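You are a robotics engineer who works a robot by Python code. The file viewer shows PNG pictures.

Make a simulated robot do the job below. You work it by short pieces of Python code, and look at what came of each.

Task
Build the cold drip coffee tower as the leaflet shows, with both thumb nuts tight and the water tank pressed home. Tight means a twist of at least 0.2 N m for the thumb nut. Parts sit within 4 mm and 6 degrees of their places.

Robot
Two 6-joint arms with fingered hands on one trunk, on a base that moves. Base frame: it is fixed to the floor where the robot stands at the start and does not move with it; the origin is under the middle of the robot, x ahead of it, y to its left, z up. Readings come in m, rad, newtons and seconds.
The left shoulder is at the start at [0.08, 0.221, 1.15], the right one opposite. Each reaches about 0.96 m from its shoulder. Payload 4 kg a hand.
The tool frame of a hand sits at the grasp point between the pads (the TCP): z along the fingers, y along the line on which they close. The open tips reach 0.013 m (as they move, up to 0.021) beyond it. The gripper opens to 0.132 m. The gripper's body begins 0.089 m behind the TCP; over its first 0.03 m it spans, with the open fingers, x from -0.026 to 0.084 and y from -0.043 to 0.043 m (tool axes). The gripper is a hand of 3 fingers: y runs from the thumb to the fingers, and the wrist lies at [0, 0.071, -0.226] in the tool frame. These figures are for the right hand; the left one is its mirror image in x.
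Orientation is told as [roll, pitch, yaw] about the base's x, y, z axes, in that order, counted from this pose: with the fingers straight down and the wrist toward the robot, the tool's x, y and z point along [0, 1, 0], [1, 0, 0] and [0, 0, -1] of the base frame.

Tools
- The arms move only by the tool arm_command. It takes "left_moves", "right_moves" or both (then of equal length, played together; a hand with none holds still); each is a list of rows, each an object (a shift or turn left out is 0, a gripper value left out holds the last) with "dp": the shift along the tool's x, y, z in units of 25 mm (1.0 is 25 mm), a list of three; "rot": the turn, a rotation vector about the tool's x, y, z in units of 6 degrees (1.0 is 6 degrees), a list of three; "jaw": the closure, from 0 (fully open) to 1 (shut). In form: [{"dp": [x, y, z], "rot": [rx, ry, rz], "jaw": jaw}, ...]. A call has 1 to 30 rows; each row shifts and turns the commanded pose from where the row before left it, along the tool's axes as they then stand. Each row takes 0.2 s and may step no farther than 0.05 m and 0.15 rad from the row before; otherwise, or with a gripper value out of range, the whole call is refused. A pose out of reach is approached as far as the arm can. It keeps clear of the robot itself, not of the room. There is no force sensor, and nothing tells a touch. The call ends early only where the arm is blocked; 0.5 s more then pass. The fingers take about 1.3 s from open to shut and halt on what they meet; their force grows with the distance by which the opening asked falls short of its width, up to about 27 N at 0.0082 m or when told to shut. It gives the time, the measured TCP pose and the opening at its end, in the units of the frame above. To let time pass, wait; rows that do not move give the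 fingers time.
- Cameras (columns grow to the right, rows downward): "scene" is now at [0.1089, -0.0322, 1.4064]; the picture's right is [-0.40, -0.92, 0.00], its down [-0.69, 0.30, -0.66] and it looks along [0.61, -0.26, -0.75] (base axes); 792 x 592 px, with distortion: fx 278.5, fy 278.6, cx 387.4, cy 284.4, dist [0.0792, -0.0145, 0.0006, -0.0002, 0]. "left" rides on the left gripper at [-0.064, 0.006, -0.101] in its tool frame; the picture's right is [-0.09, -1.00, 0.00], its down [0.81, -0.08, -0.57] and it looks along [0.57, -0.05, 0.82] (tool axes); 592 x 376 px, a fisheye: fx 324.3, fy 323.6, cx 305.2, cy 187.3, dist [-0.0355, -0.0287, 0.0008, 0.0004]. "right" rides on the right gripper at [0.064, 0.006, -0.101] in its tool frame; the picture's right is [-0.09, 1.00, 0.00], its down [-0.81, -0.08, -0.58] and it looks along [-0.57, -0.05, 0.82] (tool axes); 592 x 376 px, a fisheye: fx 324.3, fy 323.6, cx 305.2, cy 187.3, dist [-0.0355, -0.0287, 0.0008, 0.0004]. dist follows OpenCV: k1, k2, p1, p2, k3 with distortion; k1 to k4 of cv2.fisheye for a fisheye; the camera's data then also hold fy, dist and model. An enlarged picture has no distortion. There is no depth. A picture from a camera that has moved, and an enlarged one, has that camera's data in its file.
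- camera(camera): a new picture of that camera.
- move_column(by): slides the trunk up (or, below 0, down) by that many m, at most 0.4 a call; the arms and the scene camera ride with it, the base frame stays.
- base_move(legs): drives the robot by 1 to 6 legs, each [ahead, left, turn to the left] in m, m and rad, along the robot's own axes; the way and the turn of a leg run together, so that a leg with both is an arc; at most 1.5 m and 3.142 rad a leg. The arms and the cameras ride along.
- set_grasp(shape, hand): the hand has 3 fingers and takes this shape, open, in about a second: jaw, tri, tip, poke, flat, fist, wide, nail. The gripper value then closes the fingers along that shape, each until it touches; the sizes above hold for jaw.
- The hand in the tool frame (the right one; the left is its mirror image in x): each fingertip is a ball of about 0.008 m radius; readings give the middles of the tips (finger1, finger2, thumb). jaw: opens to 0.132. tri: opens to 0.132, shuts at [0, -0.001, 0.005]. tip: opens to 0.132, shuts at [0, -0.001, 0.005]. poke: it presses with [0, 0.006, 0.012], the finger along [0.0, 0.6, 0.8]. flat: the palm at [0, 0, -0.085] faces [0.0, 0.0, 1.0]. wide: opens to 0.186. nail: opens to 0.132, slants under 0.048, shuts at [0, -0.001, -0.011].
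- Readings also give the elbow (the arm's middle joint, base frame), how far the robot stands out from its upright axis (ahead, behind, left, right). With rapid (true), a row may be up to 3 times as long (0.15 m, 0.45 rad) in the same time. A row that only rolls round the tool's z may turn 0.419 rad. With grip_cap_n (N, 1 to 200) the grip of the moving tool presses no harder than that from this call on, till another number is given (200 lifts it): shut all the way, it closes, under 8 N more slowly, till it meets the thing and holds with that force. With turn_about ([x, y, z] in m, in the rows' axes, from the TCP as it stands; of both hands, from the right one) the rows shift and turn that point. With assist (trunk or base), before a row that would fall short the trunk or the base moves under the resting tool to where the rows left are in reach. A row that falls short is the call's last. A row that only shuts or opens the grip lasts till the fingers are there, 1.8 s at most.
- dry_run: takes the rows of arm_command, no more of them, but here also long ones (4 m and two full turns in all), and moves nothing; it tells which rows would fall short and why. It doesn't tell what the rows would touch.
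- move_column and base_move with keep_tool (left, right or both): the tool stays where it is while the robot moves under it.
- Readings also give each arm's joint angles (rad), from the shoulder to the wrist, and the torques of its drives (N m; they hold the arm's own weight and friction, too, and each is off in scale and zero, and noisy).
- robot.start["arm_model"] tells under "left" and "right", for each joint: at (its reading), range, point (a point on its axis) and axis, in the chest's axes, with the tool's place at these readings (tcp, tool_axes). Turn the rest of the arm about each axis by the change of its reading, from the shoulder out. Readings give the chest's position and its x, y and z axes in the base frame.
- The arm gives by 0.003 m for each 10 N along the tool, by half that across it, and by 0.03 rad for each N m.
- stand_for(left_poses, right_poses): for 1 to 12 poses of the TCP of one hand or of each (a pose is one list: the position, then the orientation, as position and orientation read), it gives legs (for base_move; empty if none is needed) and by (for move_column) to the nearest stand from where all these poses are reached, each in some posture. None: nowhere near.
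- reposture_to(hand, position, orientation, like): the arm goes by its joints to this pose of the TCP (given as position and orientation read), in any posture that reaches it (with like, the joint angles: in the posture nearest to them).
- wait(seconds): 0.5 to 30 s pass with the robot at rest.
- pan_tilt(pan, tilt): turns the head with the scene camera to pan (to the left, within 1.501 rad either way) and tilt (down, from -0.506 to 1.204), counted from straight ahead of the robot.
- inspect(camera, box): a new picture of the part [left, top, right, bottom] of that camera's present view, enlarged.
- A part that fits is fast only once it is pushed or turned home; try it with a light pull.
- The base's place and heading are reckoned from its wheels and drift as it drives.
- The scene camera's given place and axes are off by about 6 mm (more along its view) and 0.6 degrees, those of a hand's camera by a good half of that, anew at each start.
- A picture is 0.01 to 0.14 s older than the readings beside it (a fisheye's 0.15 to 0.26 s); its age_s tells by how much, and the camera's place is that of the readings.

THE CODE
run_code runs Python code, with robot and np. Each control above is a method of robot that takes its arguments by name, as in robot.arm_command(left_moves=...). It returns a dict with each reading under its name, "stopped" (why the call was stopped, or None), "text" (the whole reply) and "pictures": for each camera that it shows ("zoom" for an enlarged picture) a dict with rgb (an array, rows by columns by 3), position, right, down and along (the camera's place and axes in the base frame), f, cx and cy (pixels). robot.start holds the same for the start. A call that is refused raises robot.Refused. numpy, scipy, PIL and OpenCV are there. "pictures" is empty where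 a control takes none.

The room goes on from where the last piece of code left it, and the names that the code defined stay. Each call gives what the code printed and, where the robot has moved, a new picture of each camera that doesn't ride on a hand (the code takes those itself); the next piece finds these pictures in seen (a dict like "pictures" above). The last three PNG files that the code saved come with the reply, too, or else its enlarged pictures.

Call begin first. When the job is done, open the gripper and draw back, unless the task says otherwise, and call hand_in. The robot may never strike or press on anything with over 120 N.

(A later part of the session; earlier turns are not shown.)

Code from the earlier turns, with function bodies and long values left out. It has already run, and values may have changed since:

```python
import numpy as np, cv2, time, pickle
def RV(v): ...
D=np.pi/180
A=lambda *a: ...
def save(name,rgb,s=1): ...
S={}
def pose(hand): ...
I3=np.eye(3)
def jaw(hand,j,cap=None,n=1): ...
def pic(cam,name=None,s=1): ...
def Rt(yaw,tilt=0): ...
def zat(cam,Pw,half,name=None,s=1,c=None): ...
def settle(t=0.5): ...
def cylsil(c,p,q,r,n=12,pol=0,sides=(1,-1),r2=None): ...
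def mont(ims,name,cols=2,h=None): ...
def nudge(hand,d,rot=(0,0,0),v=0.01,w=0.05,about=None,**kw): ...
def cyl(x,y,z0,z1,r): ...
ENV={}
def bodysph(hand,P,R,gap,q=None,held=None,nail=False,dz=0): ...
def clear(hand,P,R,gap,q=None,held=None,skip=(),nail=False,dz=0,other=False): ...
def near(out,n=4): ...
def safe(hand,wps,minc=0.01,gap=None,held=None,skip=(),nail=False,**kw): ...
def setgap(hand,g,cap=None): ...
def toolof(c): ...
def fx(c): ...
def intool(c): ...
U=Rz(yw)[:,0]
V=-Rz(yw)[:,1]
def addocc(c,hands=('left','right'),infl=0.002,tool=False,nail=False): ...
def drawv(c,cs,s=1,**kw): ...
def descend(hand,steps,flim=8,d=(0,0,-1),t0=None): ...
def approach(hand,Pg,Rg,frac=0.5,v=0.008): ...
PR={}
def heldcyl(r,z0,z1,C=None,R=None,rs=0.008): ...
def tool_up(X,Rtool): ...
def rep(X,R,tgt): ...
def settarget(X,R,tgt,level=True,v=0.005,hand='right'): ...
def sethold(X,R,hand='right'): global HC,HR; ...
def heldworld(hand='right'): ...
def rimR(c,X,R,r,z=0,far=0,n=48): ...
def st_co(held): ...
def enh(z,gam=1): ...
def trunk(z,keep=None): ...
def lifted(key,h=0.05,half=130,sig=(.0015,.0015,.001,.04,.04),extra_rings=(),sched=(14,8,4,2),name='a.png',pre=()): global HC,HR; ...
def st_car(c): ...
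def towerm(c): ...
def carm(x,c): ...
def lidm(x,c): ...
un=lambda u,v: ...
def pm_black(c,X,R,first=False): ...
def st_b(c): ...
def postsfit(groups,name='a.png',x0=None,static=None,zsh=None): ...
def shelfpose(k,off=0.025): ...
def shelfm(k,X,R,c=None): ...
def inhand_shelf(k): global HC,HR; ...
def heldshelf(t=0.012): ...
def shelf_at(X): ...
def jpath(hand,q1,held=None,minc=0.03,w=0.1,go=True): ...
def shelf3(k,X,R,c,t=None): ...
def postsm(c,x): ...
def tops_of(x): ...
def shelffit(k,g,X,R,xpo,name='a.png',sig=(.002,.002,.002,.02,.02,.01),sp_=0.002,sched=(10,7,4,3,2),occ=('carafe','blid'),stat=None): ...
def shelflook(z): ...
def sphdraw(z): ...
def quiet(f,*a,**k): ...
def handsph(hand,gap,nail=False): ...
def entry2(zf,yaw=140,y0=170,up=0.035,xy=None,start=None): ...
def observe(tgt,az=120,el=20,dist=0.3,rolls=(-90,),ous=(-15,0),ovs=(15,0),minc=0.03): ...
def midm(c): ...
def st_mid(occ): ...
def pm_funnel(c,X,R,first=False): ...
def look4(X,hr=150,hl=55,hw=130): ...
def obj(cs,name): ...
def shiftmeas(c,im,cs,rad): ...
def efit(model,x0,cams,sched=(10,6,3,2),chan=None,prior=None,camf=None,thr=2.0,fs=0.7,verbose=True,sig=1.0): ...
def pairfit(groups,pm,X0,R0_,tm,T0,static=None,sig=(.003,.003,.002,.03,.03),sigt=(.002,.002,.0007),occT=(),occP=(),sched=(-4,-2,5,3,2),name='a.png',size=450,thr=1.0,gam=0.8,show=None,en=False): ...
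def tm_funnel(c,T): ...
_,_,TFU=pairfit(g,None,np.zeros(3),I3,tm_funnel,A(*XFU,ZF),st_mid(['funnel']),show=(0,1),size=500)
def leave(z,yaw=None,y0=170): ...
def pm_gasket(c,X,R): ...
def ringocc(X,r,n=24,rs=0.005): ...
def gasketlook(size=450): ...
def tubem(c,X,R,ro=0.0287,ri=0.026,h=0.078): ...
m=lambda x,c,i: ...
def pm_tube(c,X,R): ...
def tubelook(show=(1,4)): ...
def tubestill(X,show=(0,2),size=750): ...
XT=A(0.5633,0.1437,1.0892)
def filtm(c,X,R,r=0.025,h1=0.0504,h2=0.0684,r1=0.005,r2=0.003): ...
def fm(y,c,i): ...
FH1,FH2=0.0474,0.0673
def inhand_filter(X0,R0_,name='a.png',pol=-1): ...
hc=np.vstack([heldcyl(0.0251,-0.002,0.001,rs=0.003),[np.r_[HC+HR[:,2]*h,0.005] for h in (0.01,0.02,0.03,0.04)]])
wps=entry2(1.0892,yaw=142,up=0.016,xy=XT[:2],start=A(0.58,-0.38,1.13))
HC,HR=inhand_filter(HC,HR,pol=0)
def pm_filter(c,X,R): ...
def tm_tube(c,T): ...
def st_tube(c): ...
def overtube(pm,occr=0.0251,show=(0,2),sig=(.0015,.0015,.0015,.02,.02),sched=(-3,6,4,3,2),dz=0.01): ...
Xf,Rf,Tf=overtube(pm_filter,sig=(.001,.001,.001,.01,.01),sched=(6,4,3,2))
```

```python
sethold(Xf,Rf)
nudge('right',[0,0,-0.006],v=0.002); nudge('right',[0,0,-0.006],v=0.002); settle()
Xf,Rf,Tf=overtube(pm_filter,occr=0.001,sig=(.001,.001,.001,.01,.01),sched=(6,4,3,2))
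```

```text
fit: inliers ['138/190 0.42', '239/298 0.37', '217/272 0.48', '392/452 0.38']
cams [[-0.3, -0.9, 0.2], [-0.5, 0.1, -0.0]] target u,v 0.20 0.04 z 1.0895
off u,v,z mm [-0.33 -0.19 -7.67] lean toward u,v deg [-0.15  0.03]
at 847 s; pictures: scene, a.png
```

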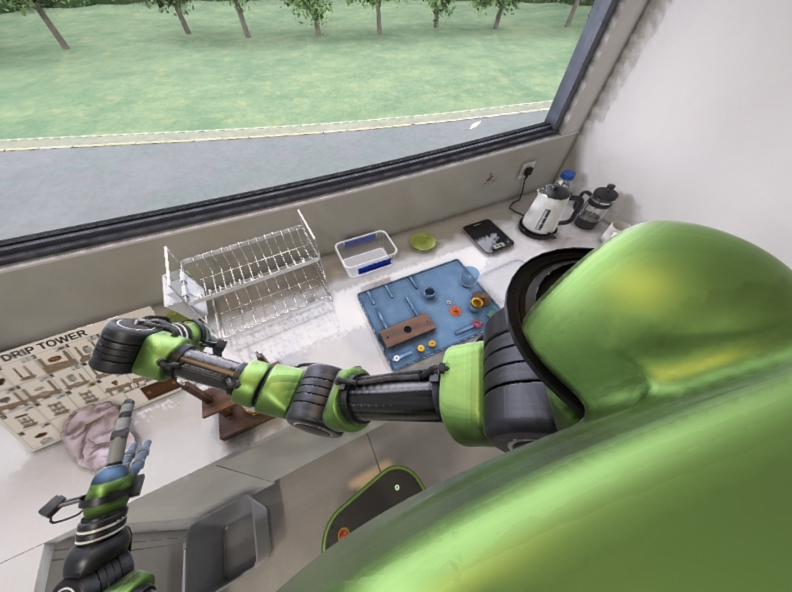

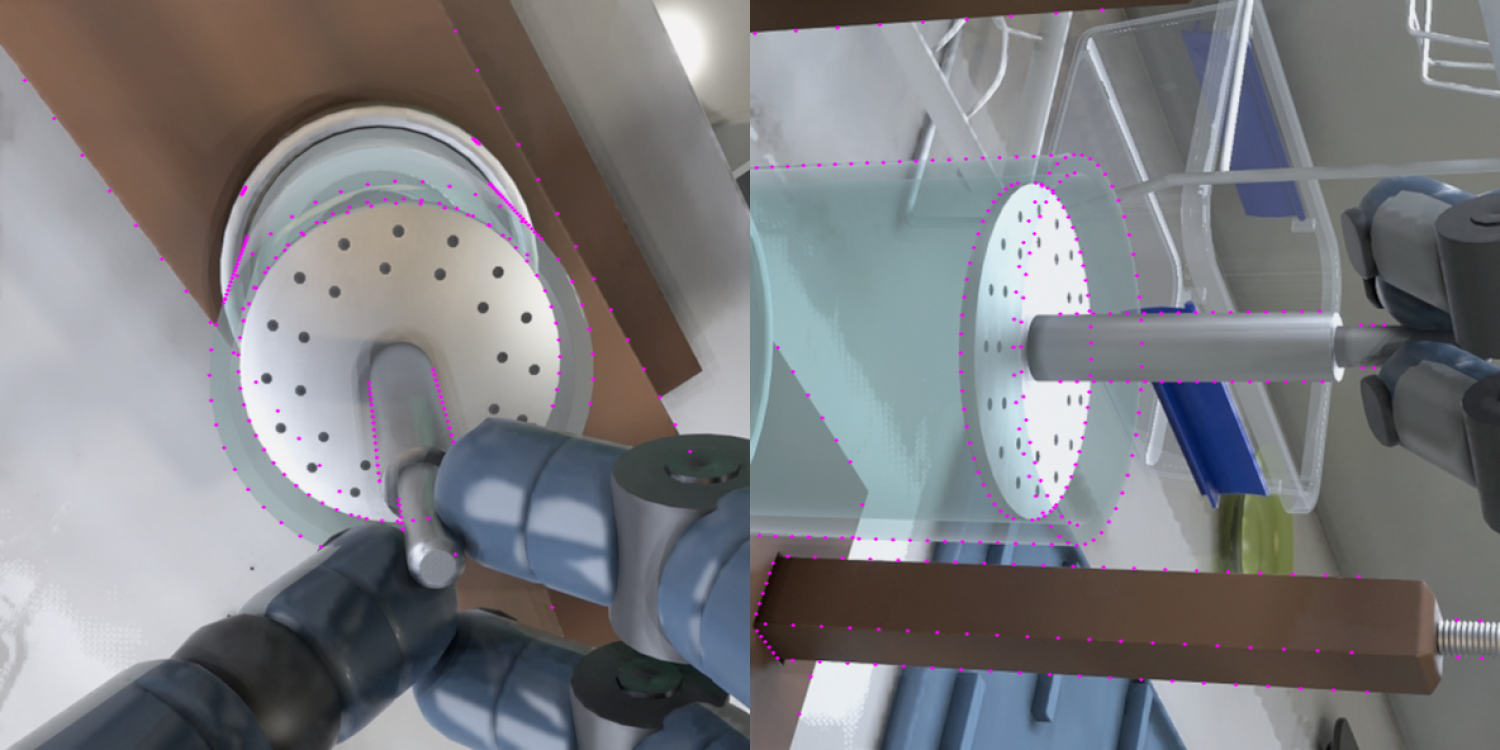

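```python
sethold(Xf,Rf)
def tubeclear(P,R,gap,T=None):
    T=XT if T is None else T
    W,L=bodysph('right',P,R,gap); d=W[:,:3]-T; r=np.hypot(d[:,0],d[:,1]); q=np.c_[np.abs(r-0.0274)-0.0014,d[:,2]]
    s=np.linalg.norm(np.maximum(q,0),axis=1)+np.minimum(q.max(1),0)-W[:,3]; i=s.argmin(); return round(s[i]*1000,1),L[i]
p,R=toolof(pic('right'))
for dz in (0.044,0.046,0.048,0.05,0.052): print(dz,tubeclear(p-A(0,0,dz),R,0.0,Tf),tubeclear(p-A(0,0,dz),R,0.008,Tf))
nudge('right',[0,0,-0.022],v=0.003); settle()
Xf,Rf,Tf=overtube(pm_filter,occr=0.001,sig=(.001,.001,.001,.01,.01),sched=(6,4,3,2))
```

```text
0.044 (np.float64(2.5), 'f2d0') (np.float64(2.0), 'f2d0')
0.046 (np.float64(0.7), 'f2d0') (np.float64(0.1), 'f2d0')
0.048 (np.float64(-0.9), 'f2d0') (np.float64(-1.8), 'f2d0')
0.05 (np.float64(-2.2), 'f2d0') (np.float64(-3.5), 'f2d0')
0.052 (np.float64(-3.1), 'f2d0') (np.float64(-4.9), 'f2d0')
fit: inliers ['129/192 0.45', '218/275 0.37', '235/276 0.46', '415/484 0.36']
cams [[-1.1, -0.5, 0.7], [-0.7, 0.1, -0.1]] target u,v 0.35 -0.01 z 1.0895
off u,v,z mm [ -0.65  -0.24 -28.33] lean toward u,v deg [-0.08 -0.07]
at 849 s; pictures: scene, a.png
```

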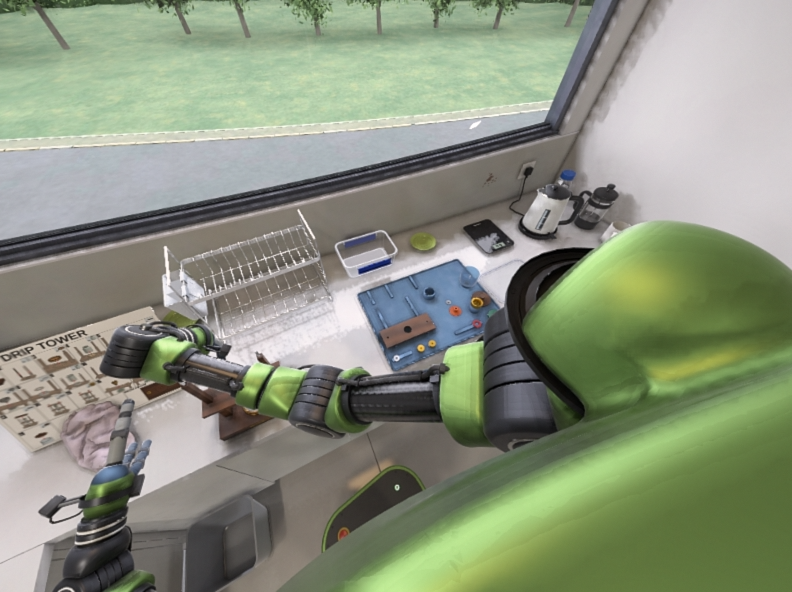

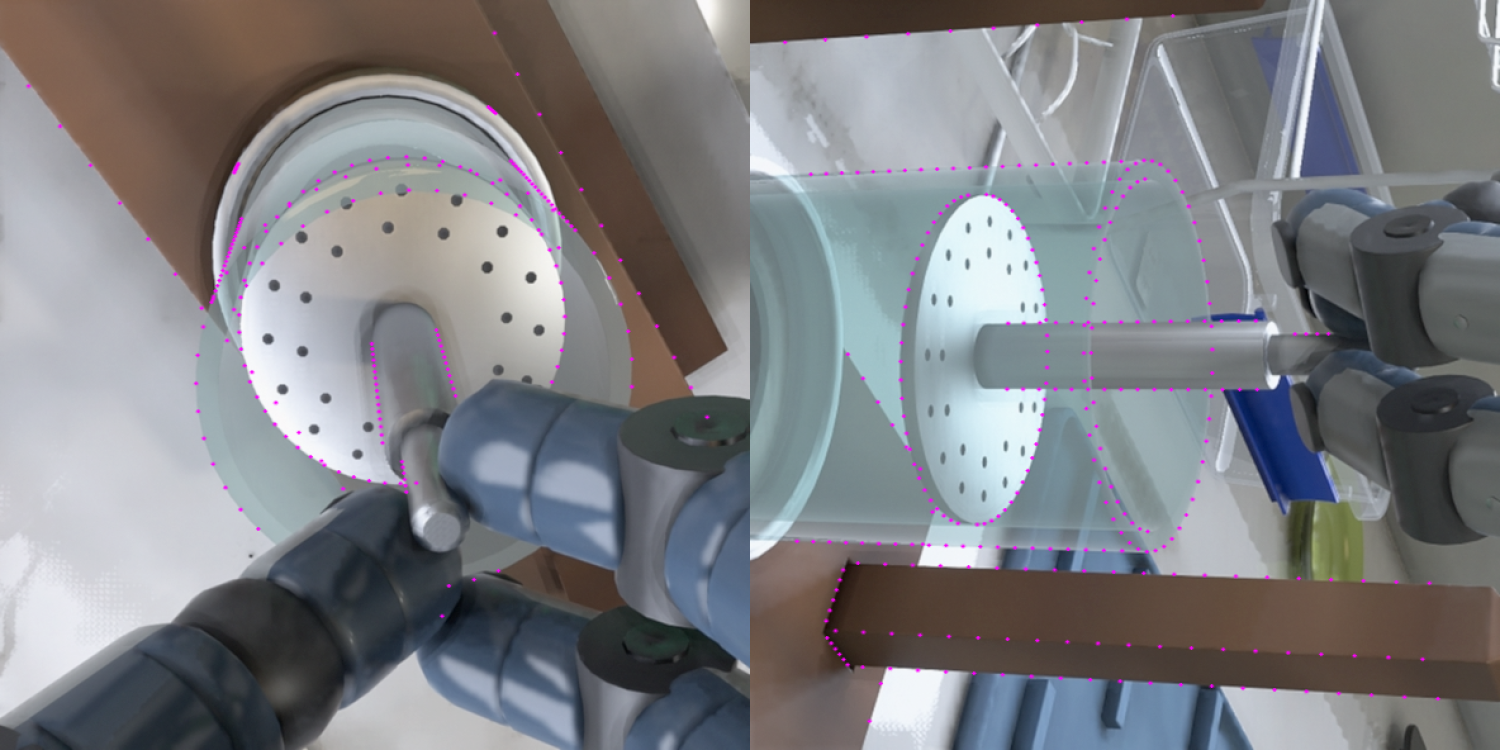

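```python
sethold(Xf,Rf)
p,R=toolof(pic('right')); X=p+R@HC
print(handsph('right',0.006)[0][:6].round(4),handsph('right',0.006)[1][:6],len(handsph('right',0.006)[1]))
best=[]
for sx in (0,2,4,5,6,7):
  for sy in (-4,-2,0,2):
    s=(R[:,0]*sx+R[:,1]*sy)/1000; rv=np.cross([0,0,1],s)/0.063; Rr=RV(rv); R1=Rr@R
    for dep in np.arange(0.048,0.075,0.001):
        P1=Tf-A(0,0,dep)-R1@HC
        if min(tubeclear(P1,R1,0.0,Tf)[0],tubeclear(P1,R1,0.006,Tf)[0])<1.3: break
    print((sx,sy,round(dep*1000-1)),end=' ')
```

```text
[[ 0.012   0.011   0.005   0.008 ]
 [ 0.012   0.0145  0.0005  0.0082]
 [ 0.012   0.018  -0.004   0.0085]
 [ 0.012   0.0215 -0.0085  0.0087]
 [ 0.012   0.025  -0.013   0.0095]
 [ 0.012   0.0288 -0.0204  0.0098]] ['f1d0', 'f1d', 'f1d', 'f1d', 'f1m0', 'f1m'] 54
(0, -4, 53) (0, -2, 52) (0, 0, 51) (0, 2, 51) (2, -4, 55) (2, -2, 54) (2, 0, 53) (2, 2, 52) (4, -4, 57) (4, -2, 56) (4, 0, 55) (4, 2, 53) (5, -4, 57) (5, -2, 58) (5, 0, 56) (5, 2, 54) (6, -4, 58) (6, -2, 60) (6, 0, 57) (6, 2, 55) (7, -4, 58) (7, -2, 60) (7, 0, 59) (7, 2, 56)
at 849 s; pictures: none, as the robot has not moved
```

```python
s=(R[:,0]*5.5+R[:,1]*-2)/1000; rv=np.cross([0,0,1],s)/0.063
d=Tf-Xf; d[2]=-0.012
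nudge('right',d,rv,v=0.003,w=0.02,about=Xf); settle()
Xf,Rf,Tf=overtube(pm_filter,occr=0.001,sig=(.001,.001,.001,.01,.01),sched=(6,4,3,2))
sethold(Xf,Rf); p,R=toolof(pic('right'))
for dep in (0.056,0.058,0.06):
    dz=dep-(Tf[2]-Xf[2]); print(dep,tubeclear(p-A(0,0,dz),R,0.0,Tf),tubeclear(p-A(0,0,dz),R,0.006,Tf))
```

```text
fit: inliers ['140/182 0.49', '211/261 0.35', '225/267 0.49', '398/477 0.42']
cams [[-1.4, -1.5, 0.4], [-0.7, 0.1, -0.1]] target u,v 0.31 0.11 z 1.0894
off u,v,z mm [ -0.79   0.81 -40.48] lean toward u,v deg [-4.63 -0.44]
0.056 (np.float64(3.0), 'f2d0') (np.float64(2.2), 'f2d0')
0.058 (np.float64(2.0), 'f2d0') (np.float64(1.1), 'f2d0')
0.06 (np.float64(1.3), 'f2d0') (np.float64(0.2), 'f2d0')
at 851 s; pictures: scene, a.png
```

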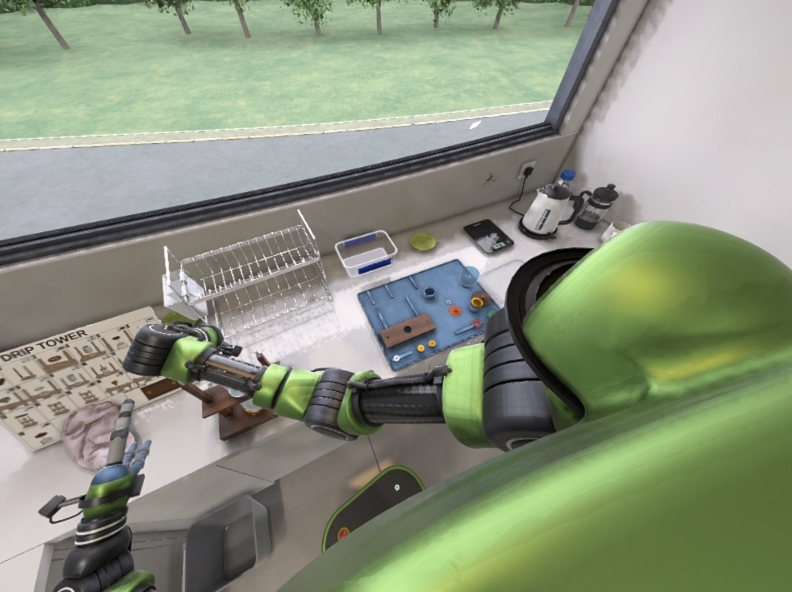

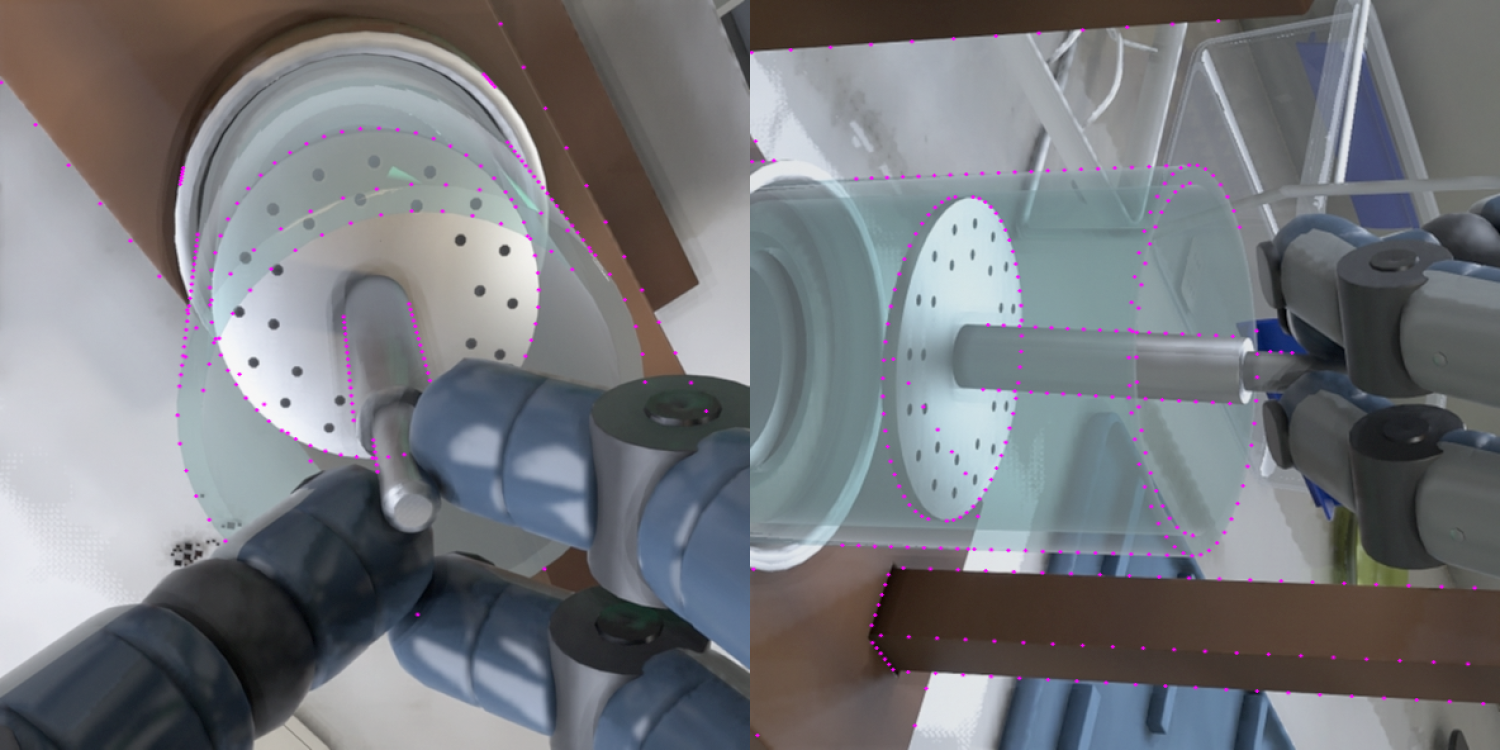

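```python
nudge('right',U*0.0004-V*0.0008+A(0,0,-0.006),v=0.003); settle()
tot,F=descend('right',[0.005,0.003,0.0025],flim=2.5)
Xf,Rf,Tf=overtube(pm_filter,occr=0.001,sig=(.001,.001,.001,.01,.01),sched=(6,4,3,2),dz=0.0)
p,R=toolof(pic('right')); print(tubeclear(p,R,0.0,Tf),tubeclear(p,R,0.006,Tf))
```

```text
cmd 5.0 moved [-2.  -1.3 -4.7] F [-0.2  0.4  0.2] gap 0.0000
cmd 8.0 moved [-1.5 -1.2 -7.2] F [0.1 0.1 0. ] gap 0.0000
cmd 10.5 moved [ -1.8  -1.7 -10. ] F [ 0.  -0.2  0.1] gap 0.0000
fit: inliers ['139/187 0.58', '203/259 0.39', '217/271 0.46', '389/452 0.38']
cams [[-0.6, -0.2, 0.5], [-0.7, 0.1, 0.1]] target u,v -0.12 0.33 z 1.0894
off u,v,z mm [ -0.73  -0.58 -57.24] lean toward u,v deg [-3.69 -0.97]
(np.float64(2.9), 'f2d0') (np.float64(1.7), 'f2d0')
at 856 s; pictures: scene, a.png
```

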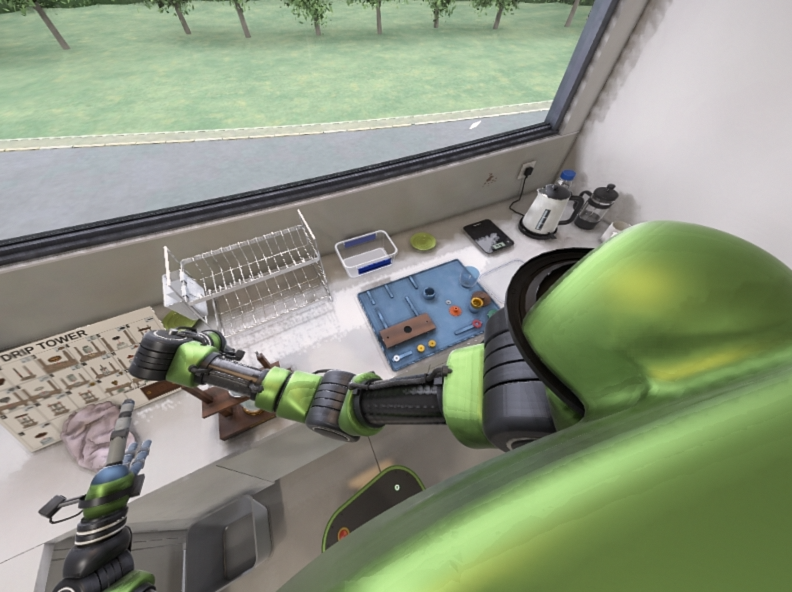

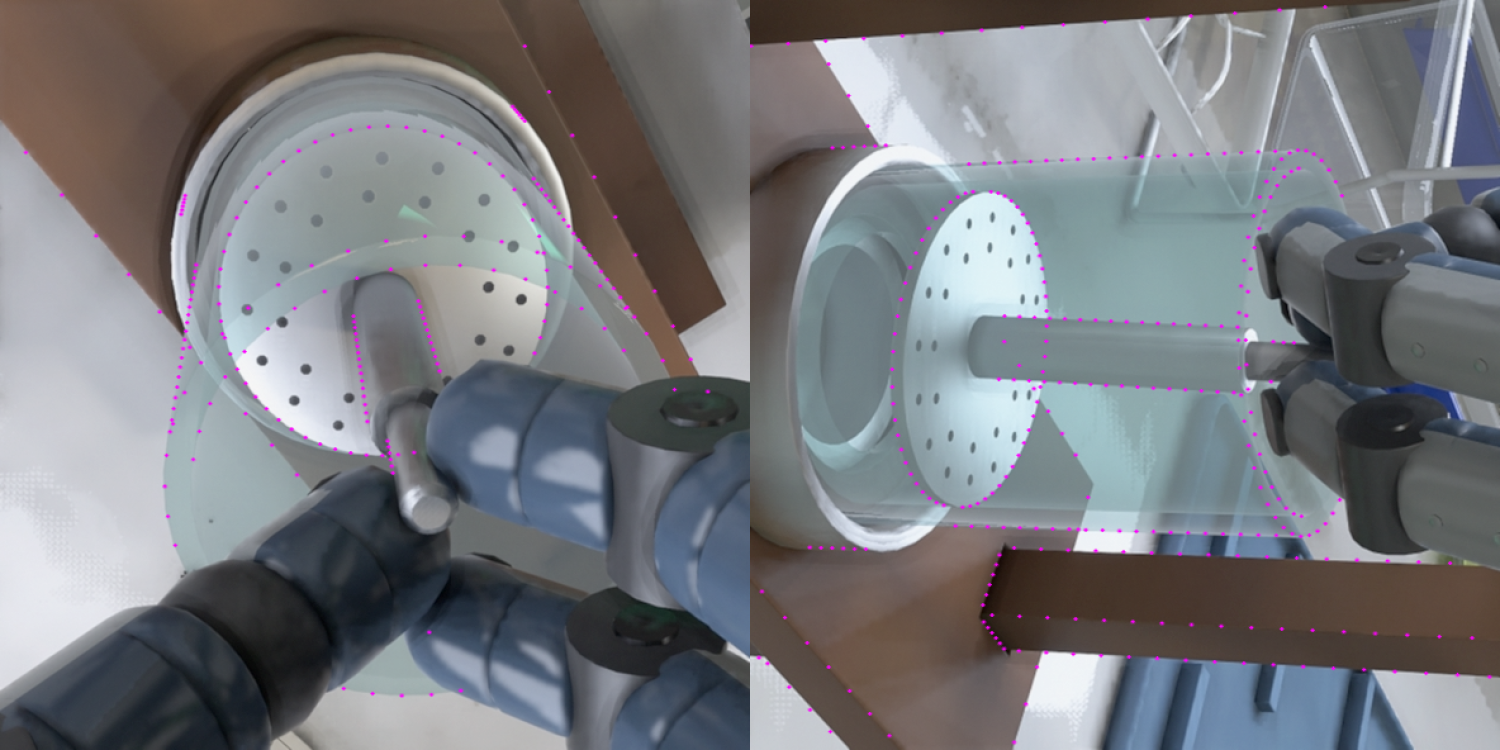

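```python
nudge('right',[0,0,-0.0007],v=0.002); settle()
setgap('right',0.006); settle(); print(S['right_fingertips'])
nudge('right',[0,0,0.03],v=0.005); setgap('right',0.05); settle()
def stilllook(pm,X,tm=tm_tube,T=None,show=(0,2),sig=(.0015,.0015,.003,.03,.03),sched=(-3,6,4,3,2),mid=None,hl=65,hr=100):
    T=XT if T is None else T; mid=(X+T)/2 if mid is None else mid
    g=[[addocc(zat('right',mid,hr),infl=0.0005),addocc(zat('right',mid,170),infl=0.0005)],[addocc(zat('left',mid,hl)),addocc(zat('left',mid,130))]]
    Xf,Rf,Tf=pairfit(g,pm,X,I3,tm,T,static=st_tube,sig=sig,sigt=(.0007,.0007,.0005),sched=sched,size=750,show=show)
    rep(Xf,Rf,Tf); print(Xf,Tf); return Xf,Rf,Tf
def pm_filter2(c,X,R):
    a=R[:,2]
    return [rimR(c,X,R,0.0251,0,far=1 if c['cam']=='left' else 0,n=60)]+cylsil(c,X+a*0.003,X+a*(FH1-0.002),0.005,16)+cylsil(c,X+a*(FH1+0.003),X+a*(FH2-0.002),0.003,8)+[rimR(c,X,R,0.003,FH2,far=1,n=16),rimR(c,X,R,0.005,FH1,far=-1,n=20),rimR(c,X,R,0.005,0,far=-1,n=20)]
XF,RF,Tf=stilllook(pm_filter2,A(XT[0],XT[1],1.0158))
```

```text
[[0.0119, 0.0106, 0.0045], [-0.012, 0.0095, 0.0051], [-0.0004, -0.0111, 0.0041]]
fit: inliers ['261/306 0.34', '355/430 0.39', '248/318 0.46', '421/492 0.37']
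cams [[-0.1, -1.4, 0.9], [-0.4, 0.2, -0.1]] target u,v -0.07 0.14 z 1.0894
off u,v,z mm [ -0.32   0.21 -72.99] lean toward u,v deg [-0.02 -0.05]
[0.5633 0.1431 1.0164] [0.5632 0.1434 1.0894]
at 862 s; pictures: scene, a.png
```

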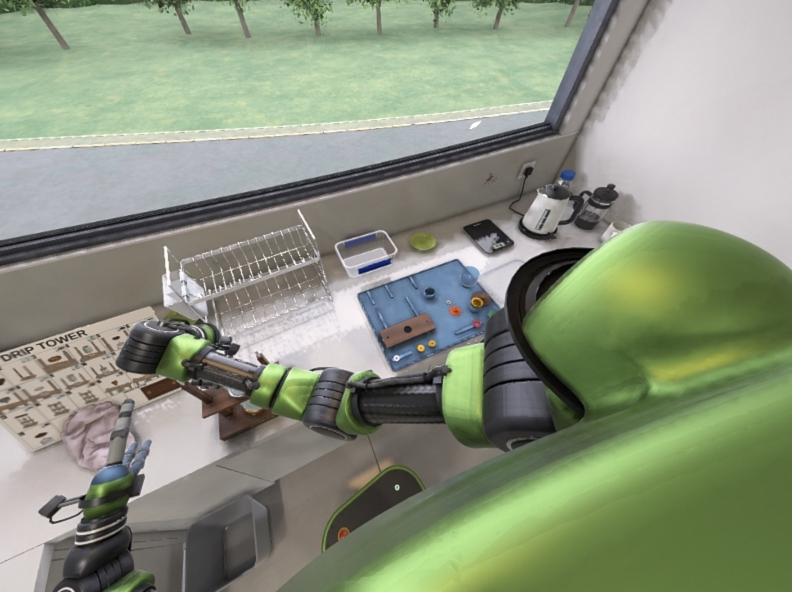

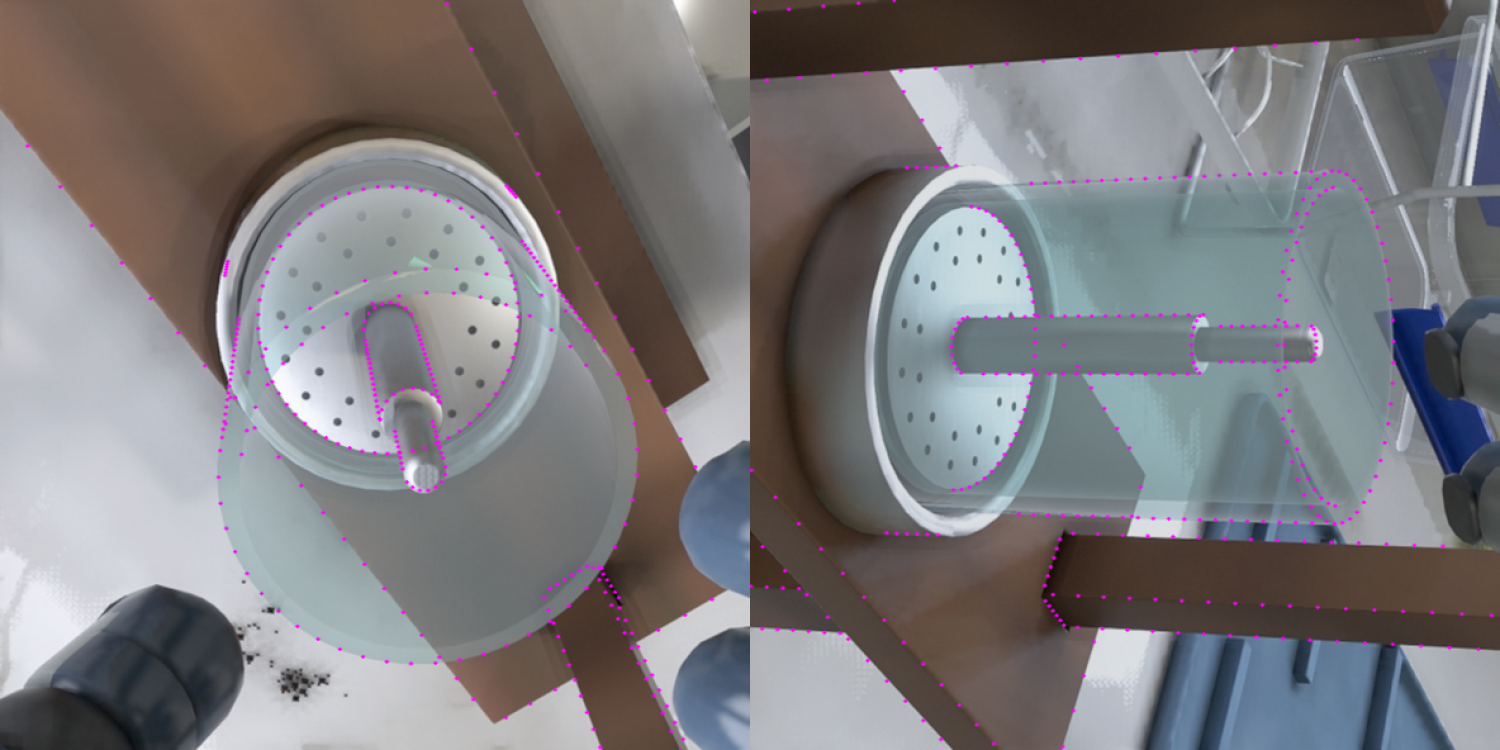

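```python
XT=A(0.5632,0.1435,1.0893); ZSHO=XF[2]+FH1
leave(1.14)
Rg=Rt(108); setgap('right',0.04)
x=PR['orange']; Pg=A(x[0],x[1],0.875)
safe('right',[(A(0.56,-0.35,1.1),Rt(145)),(Pg+A(0,0,0.11),Rg),(Pg+A(0,0,0.035),Rg)],minc=0.008); settle()
z1=addocc(fx(zat('right',A(x[0],x[1],0.865),100)),('right',))
def orm(c,X,R,r=0.0245,h=0.018,rh=0.0075,ri=0.0035):
    a=R[:,2]
    return [rimR(c,X,R,r,0,far=0,n=60),rimR(c,X,R,rh,h,far=0,n=32),rimR(c,X,R,ri,h,far=0,n=20),rimR(c,X,R,rh,0,far=-1,n=24)]+cylsil(c,X+a*0.002,X+a*(h-0.002),rh,8)
mont([np.asarray(enh(z1)['rgb']),drawv(z1,orm(z1,x[:3],I3))],'a.png',2,750)
```

```text
path err 0.0000 margin 0.26 jump 0.08 minq1 0.05 q [-0.57  0.05  0.    2.15 -0.45 -1.63 -2.55] | tube 25.6(thd0), PL2 51.8(f2d0), PR3 53.4(thm), PR2 54.5(thm0)
path err 0.0000 margin 0.23 jump 0.08 minq1 0.02 q [ 0.76  0.37  0.    1.02 -0.44 -0.81 -2.43] | valve 27.3(thd), orange 28.2(thd0), tray 43.5(f1d0), counter 46.0(f1d0)
at 875 s; pictures: scene, a.png
```

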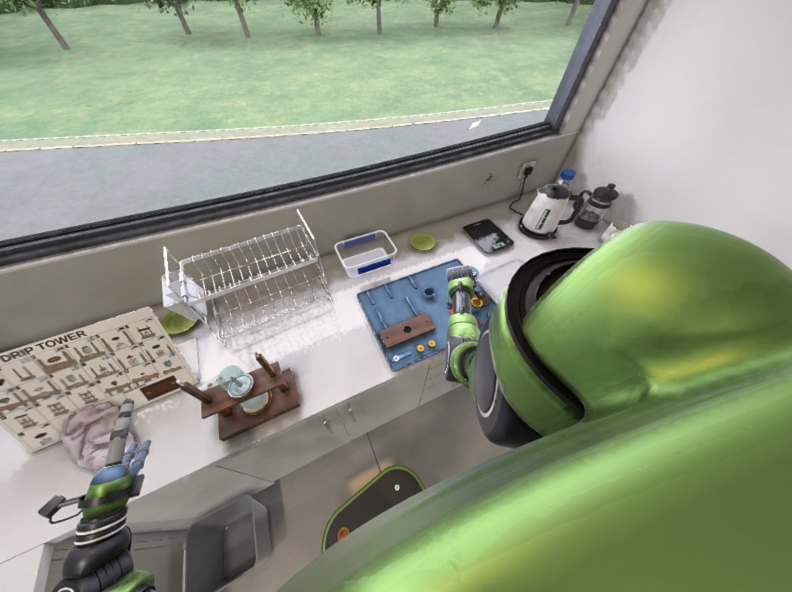

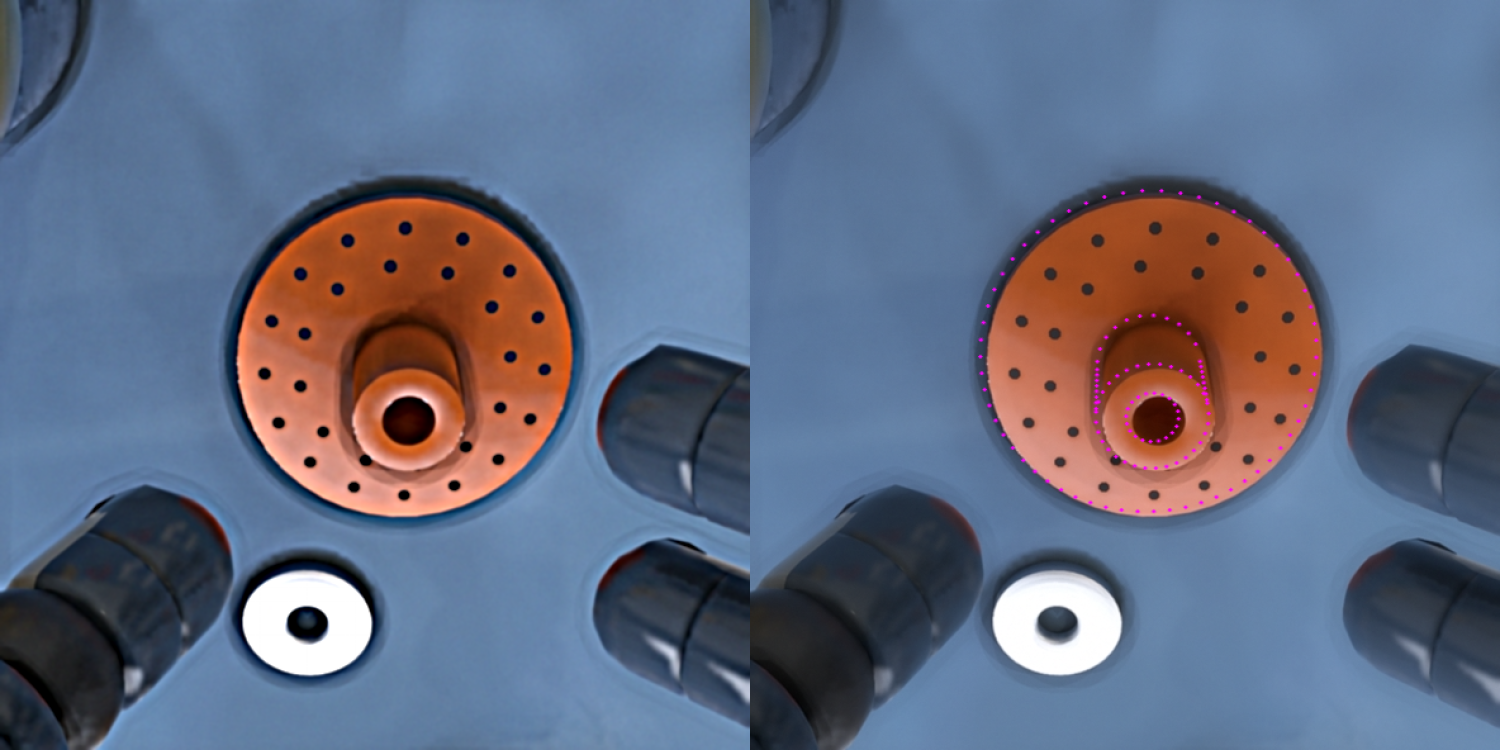

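```python
def fo(y,c,i): return orm(c,A(y[0],y[1],0.8556),I3,*y[2:])
y0=A(x[0],x[1],0.0245,0.018,0.0075,0.0035)
y=efit(fo,y0,[z1],(10,6,4,3,2),prior=(.002,.002,.0005,.003,.0005,.0005),chan=(0.7,0,-0.7)); print(y,(y-y0)*1000)
y=efit(fo,y,[z1],(3,2),prior=(.002,.002,.0005,.003,.0005,.0005)); print(y,(y-y0)*1000)
im1=drawv(z1,fo(y,z1,0))
# three-point wedge grasp: balls at 0.0155 from the hub axis: fingers y=+0.0098, thumb y=-0.0155 -> hub at y=+0.0028
ztop=0.8556+y[3]
Pg=A(y[0],y[1],ztop+0.001)-Rg[:,1]*0.0025
setgap('right',0.03)
print(near(clear('right',Pg,Rg,0.03,skip=('orange',))))
approach('right',Pg,Rg); settle()
z2=addocc(fx(zat('right',A(y[0],y[1],0.865),110)),('right',),infl=0.0005)
y2=efit(fo,y,[z2],(8,5,3,2),prior=(.002,.002,.0002,.001,.0002,.0002)); print(y2,(y2-y)*1000)
p,R=toolof(z2); print('hub top in tool',R.T@(A(y2[0],y2[1],0.8556+y2[3])-p)*1000, S['right_fingertips'])
mont([im1,drawv(z2,fo(y2,z2,0))],'a.png',2,750)
```

```text
fit: inliers ['120/126 0.18']
[ 0.4714 -0.6332  0.0244  0.0169  0.0074  0.0036] [ 0.5537  1.0432 -0.0726 -1.1081 -0.1426  0.1117]
fit: inliers ['129/133 0.17']
[ 0.4714 -0.6332  0.0244  0.0171  0.0074  0.0035] [ 0.555   1.0397 -0.0955 -0.8956 -0.0814  0.019 ]
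tray 7.2(f1d0), counter 9.7(f1d0), valve 23.0(thp0), tlid 52.7(thm0)
left to go [ 0.2  0.2 -0.6] [ 0.07 -0.22 -0.25]
fit: inliers ['103/114 0.14']
[ 0.4717 -0.6332  0.0244  0.017   0.0074  0.0035] [ 0.2685 -0.0018  0.0131 -0.0549 -0.0173  0.0125]
hub top in tool [-0.5493  2.4735  1.6008] [[0.0121, 0.0233, 0.0059], [-0.0123, 0.0238, 0.0061], [0.0002, -0.0235, 0.0044]]
at 879 s; pictures: scene, a.png
```

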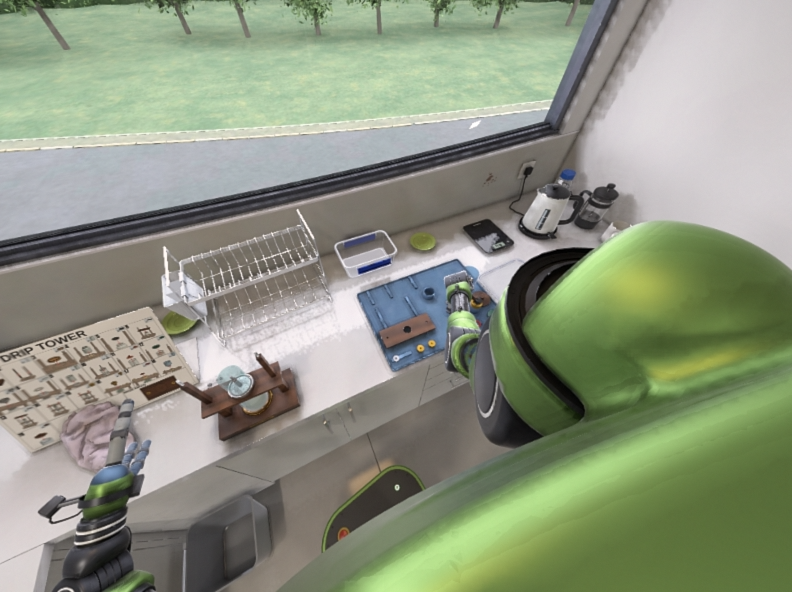

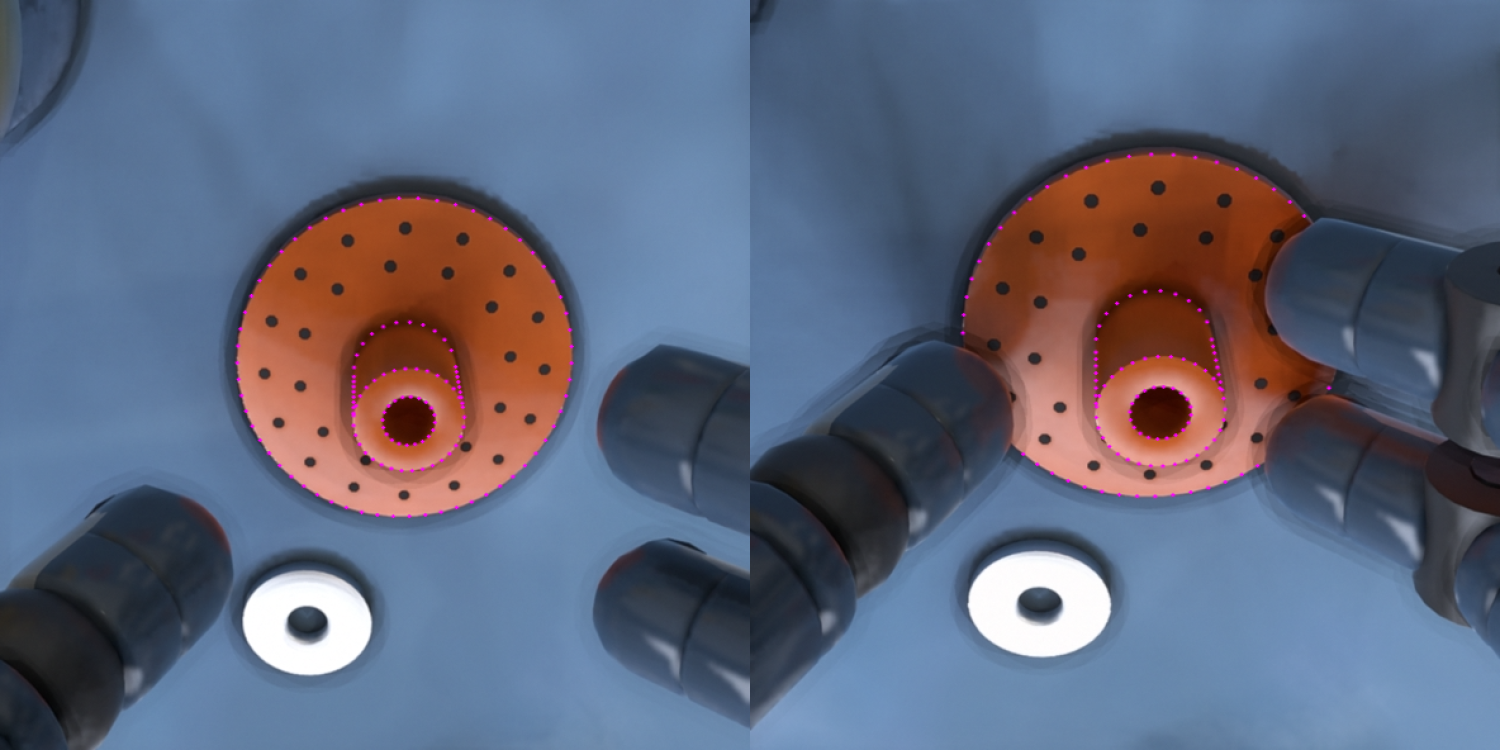

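```python
OR=(0.0244,0.017,0.0074,0.0035)
PR['orange']=A(y2[0],y2[1],0.8556,0.0244)
nudge('right',[0,0,-0.001],v=0.002); settle()
jaw('right',1.0,5); settle(); print(S['right_finger_gap'],S['right_fingertips'])
pg,Rgg=toolof(pic('right')); X0=Rgg.T@(PR['orange'][:3]-pg); RU=Rgg.T.copy()
def inhand(model,X0,R0_,piv=0.0,name='a.png',half=110,sig=(.0015,.0015,.0007,.06,.06),sched=(14,8,5,3,2),chan=None,infl=0.0005):
    p,R=pose('right')
    z=zat('right',p+R@(X0+R0_[:,2]*piv/2),half); ct=addocc(intool(z),tool=True,infl=infl)
    def pose_(y):
        top=X0+R0_[:,2]*piv+y[:3]; Rr=RV([y[3],y[4],0])@R0_; return top-Rr[:,2]*piv,Rr
    m=lambda y,c,i:model(c,*pose_(y))
    yy=efit(m,np.zeros(5),[ct],sched,prior=sig,chan=chan); X,Rr=pose_(yy)
    print('in tool',X*1000,'pivot',(X+Rr[:,2]*piv)*1000,'lean deg',(-Rr[:2,2]/D).round(2))
    if name: save(name,drawv(ct,m(yy,ct,0)))
    return X,Rr
pm_or=lambda c,X,R:orm(c,X,R,*OR)
nudge('right',[0,0,0.008],v=0.002); nudge('right',[0,0,0.02],v=0.006); settle(); print(S['right_finger_gap'],S['right_fingertips'])
HC,HR=inhand(pm_or,X0,RU,0.013)
```

```text
0.0046 [[0.0119, 0.0096, 0.0059], [-0.0119, 0.0079, 0.0052], [0.0003, -0.0123, 0.0039]]
0.0046 [[0.0119, 0.0096, 0.0059], [-0.0119, 0.0079, 0.0052], [0.0003, -0.0123, 0.0039]]
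fit: inliers ['75/86 0.23']
in tool [-0.3313  2.0041 16.255 ] pivot [-0.0413  2.6123  3.2725] lean deg [-1.28 -2.68]
at 885 s; pictures: scene, a.png
```

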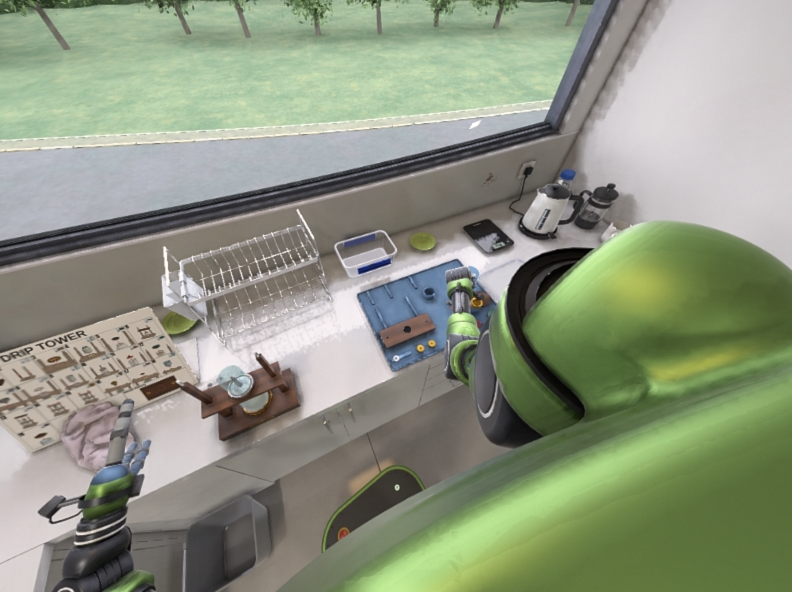

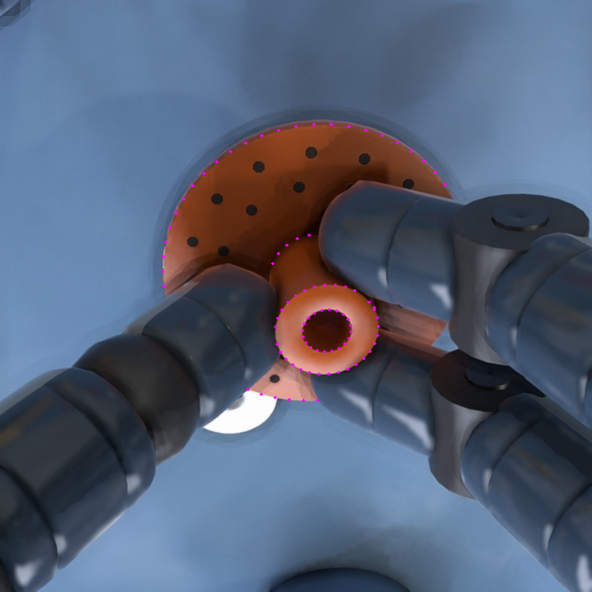

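```python
ENV.pop('orange',None)
hc=heldcyl(0.0244,-0.002,0.001,rs=0.003)
p,R=pose('right')
wps=[(p+A(0,0,0.09),R)]+entry2(1.0893,yaw=142,up=0.018,xy=XT[:2],start=A(0.58,-0.38,1.11))
safe('right',wps[:4],held=hc,minc=0.012,v=0.025,w=0.08); safe('right',wps[4:],held=hc,minc=0.008,v=0.015,w=0.06); settle()
def tm_stem(c,T):
    X=T+A(0,0,XF[2]-XT[2])+np.r_[DST,0]; a=A(0,0,1)
    return tm_tube(c,T)+cylsil(c,X+a*0.003,X+a*(FH1-0.002),0.005,16)+cylsil(c,X+a*(FH1+0.003),X+a*(FH2-0.002),0.003,8)+[rimR(c,X,I3,0.005,FH1,far=-1,n=20)]
DST=(XF-Tf)[:2]; print(DST)
def pm_or2(c,X,R):
    a=R[:,2]; r,h,rh,ri=OR
    if c['cam']=='right': return orm(c,X,R,*OR)
    return [rimR(c,X,R,r,0,far=1,n=60),rimR(c,X,R,r,0,far=-1,n=60),rimR(c,X,R,r,-0.002,far=-1,n=60)]
def overtube2(pm,tm,occr,show=(0,2),sig=(.0015,.0015,.0015,.02,.02),sched=(-3,6,4,3,2),dz=0.0,hr=100,hl=55,thick=0.002,occ2=()):
    X,R=heldworld(); mid=(X+XT)/2+A(0,0,dz)
    g=[[addocc(zat('right',mid,hr),infl=0.0005),addocc(zat('right',mid,190),infl=0.0005)],[addocc(zat('left',mid,hl),infl=0.001),addocc(zat('left',mid,130),infl=0.001)]]
    od=cyl(X[0],X[1],X[2]-thick,X[2],occr+0.0007)
    Xf,Rf,Tf=pairfit(g,pm,X,R,tm,XT,static=st_tube,sig=sig,sigt=(.0007,.0007,.0005),occT=[od],sched=sched,size=750,show=show)
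    rep(Xf,Rf,Tf+np.r_[DST,0]); return Xf,Rf,Tf
Xf,Rf,Tf=overtube2(pm_or2,tm_stem,0.0244)
```

```text
path err 0.0000 margin 0.18 jump 0.07 minq1 0.05 q [-0.84  0.25  0.    1.86 -0.56 -1.72 -2.32] | valve 31.4(held), tray 44.1(held), counter 46.6(held), PR3 54.6(thp0)
path err 0.0000 margin 0.27 jump 0.08 minq1 0.29 q [-0.74  0.65  0.    1.21 -0.65 -1.72 -1.89] | tube 14.6(held), PL2 47.6(f2m), PL3 48.2(f2p0), PR2 53.9(held)
[ 0.0002 -0.0004]
fit: inliers ['132/161 0.38', '221/285 0.44', '179/232 0.43', '413/488 0.42']
cams [[-1.1, -0.3, 0.2], [-0.7, 0.4, -0.5]] target u,v 0.25 -0.17 z 1.0895
off u,v,z mm [-1.95 -1.8  17.48] lean toward u,v deg [0.43 3.9 ]
at 899 s; pictures: scene, a.png
```

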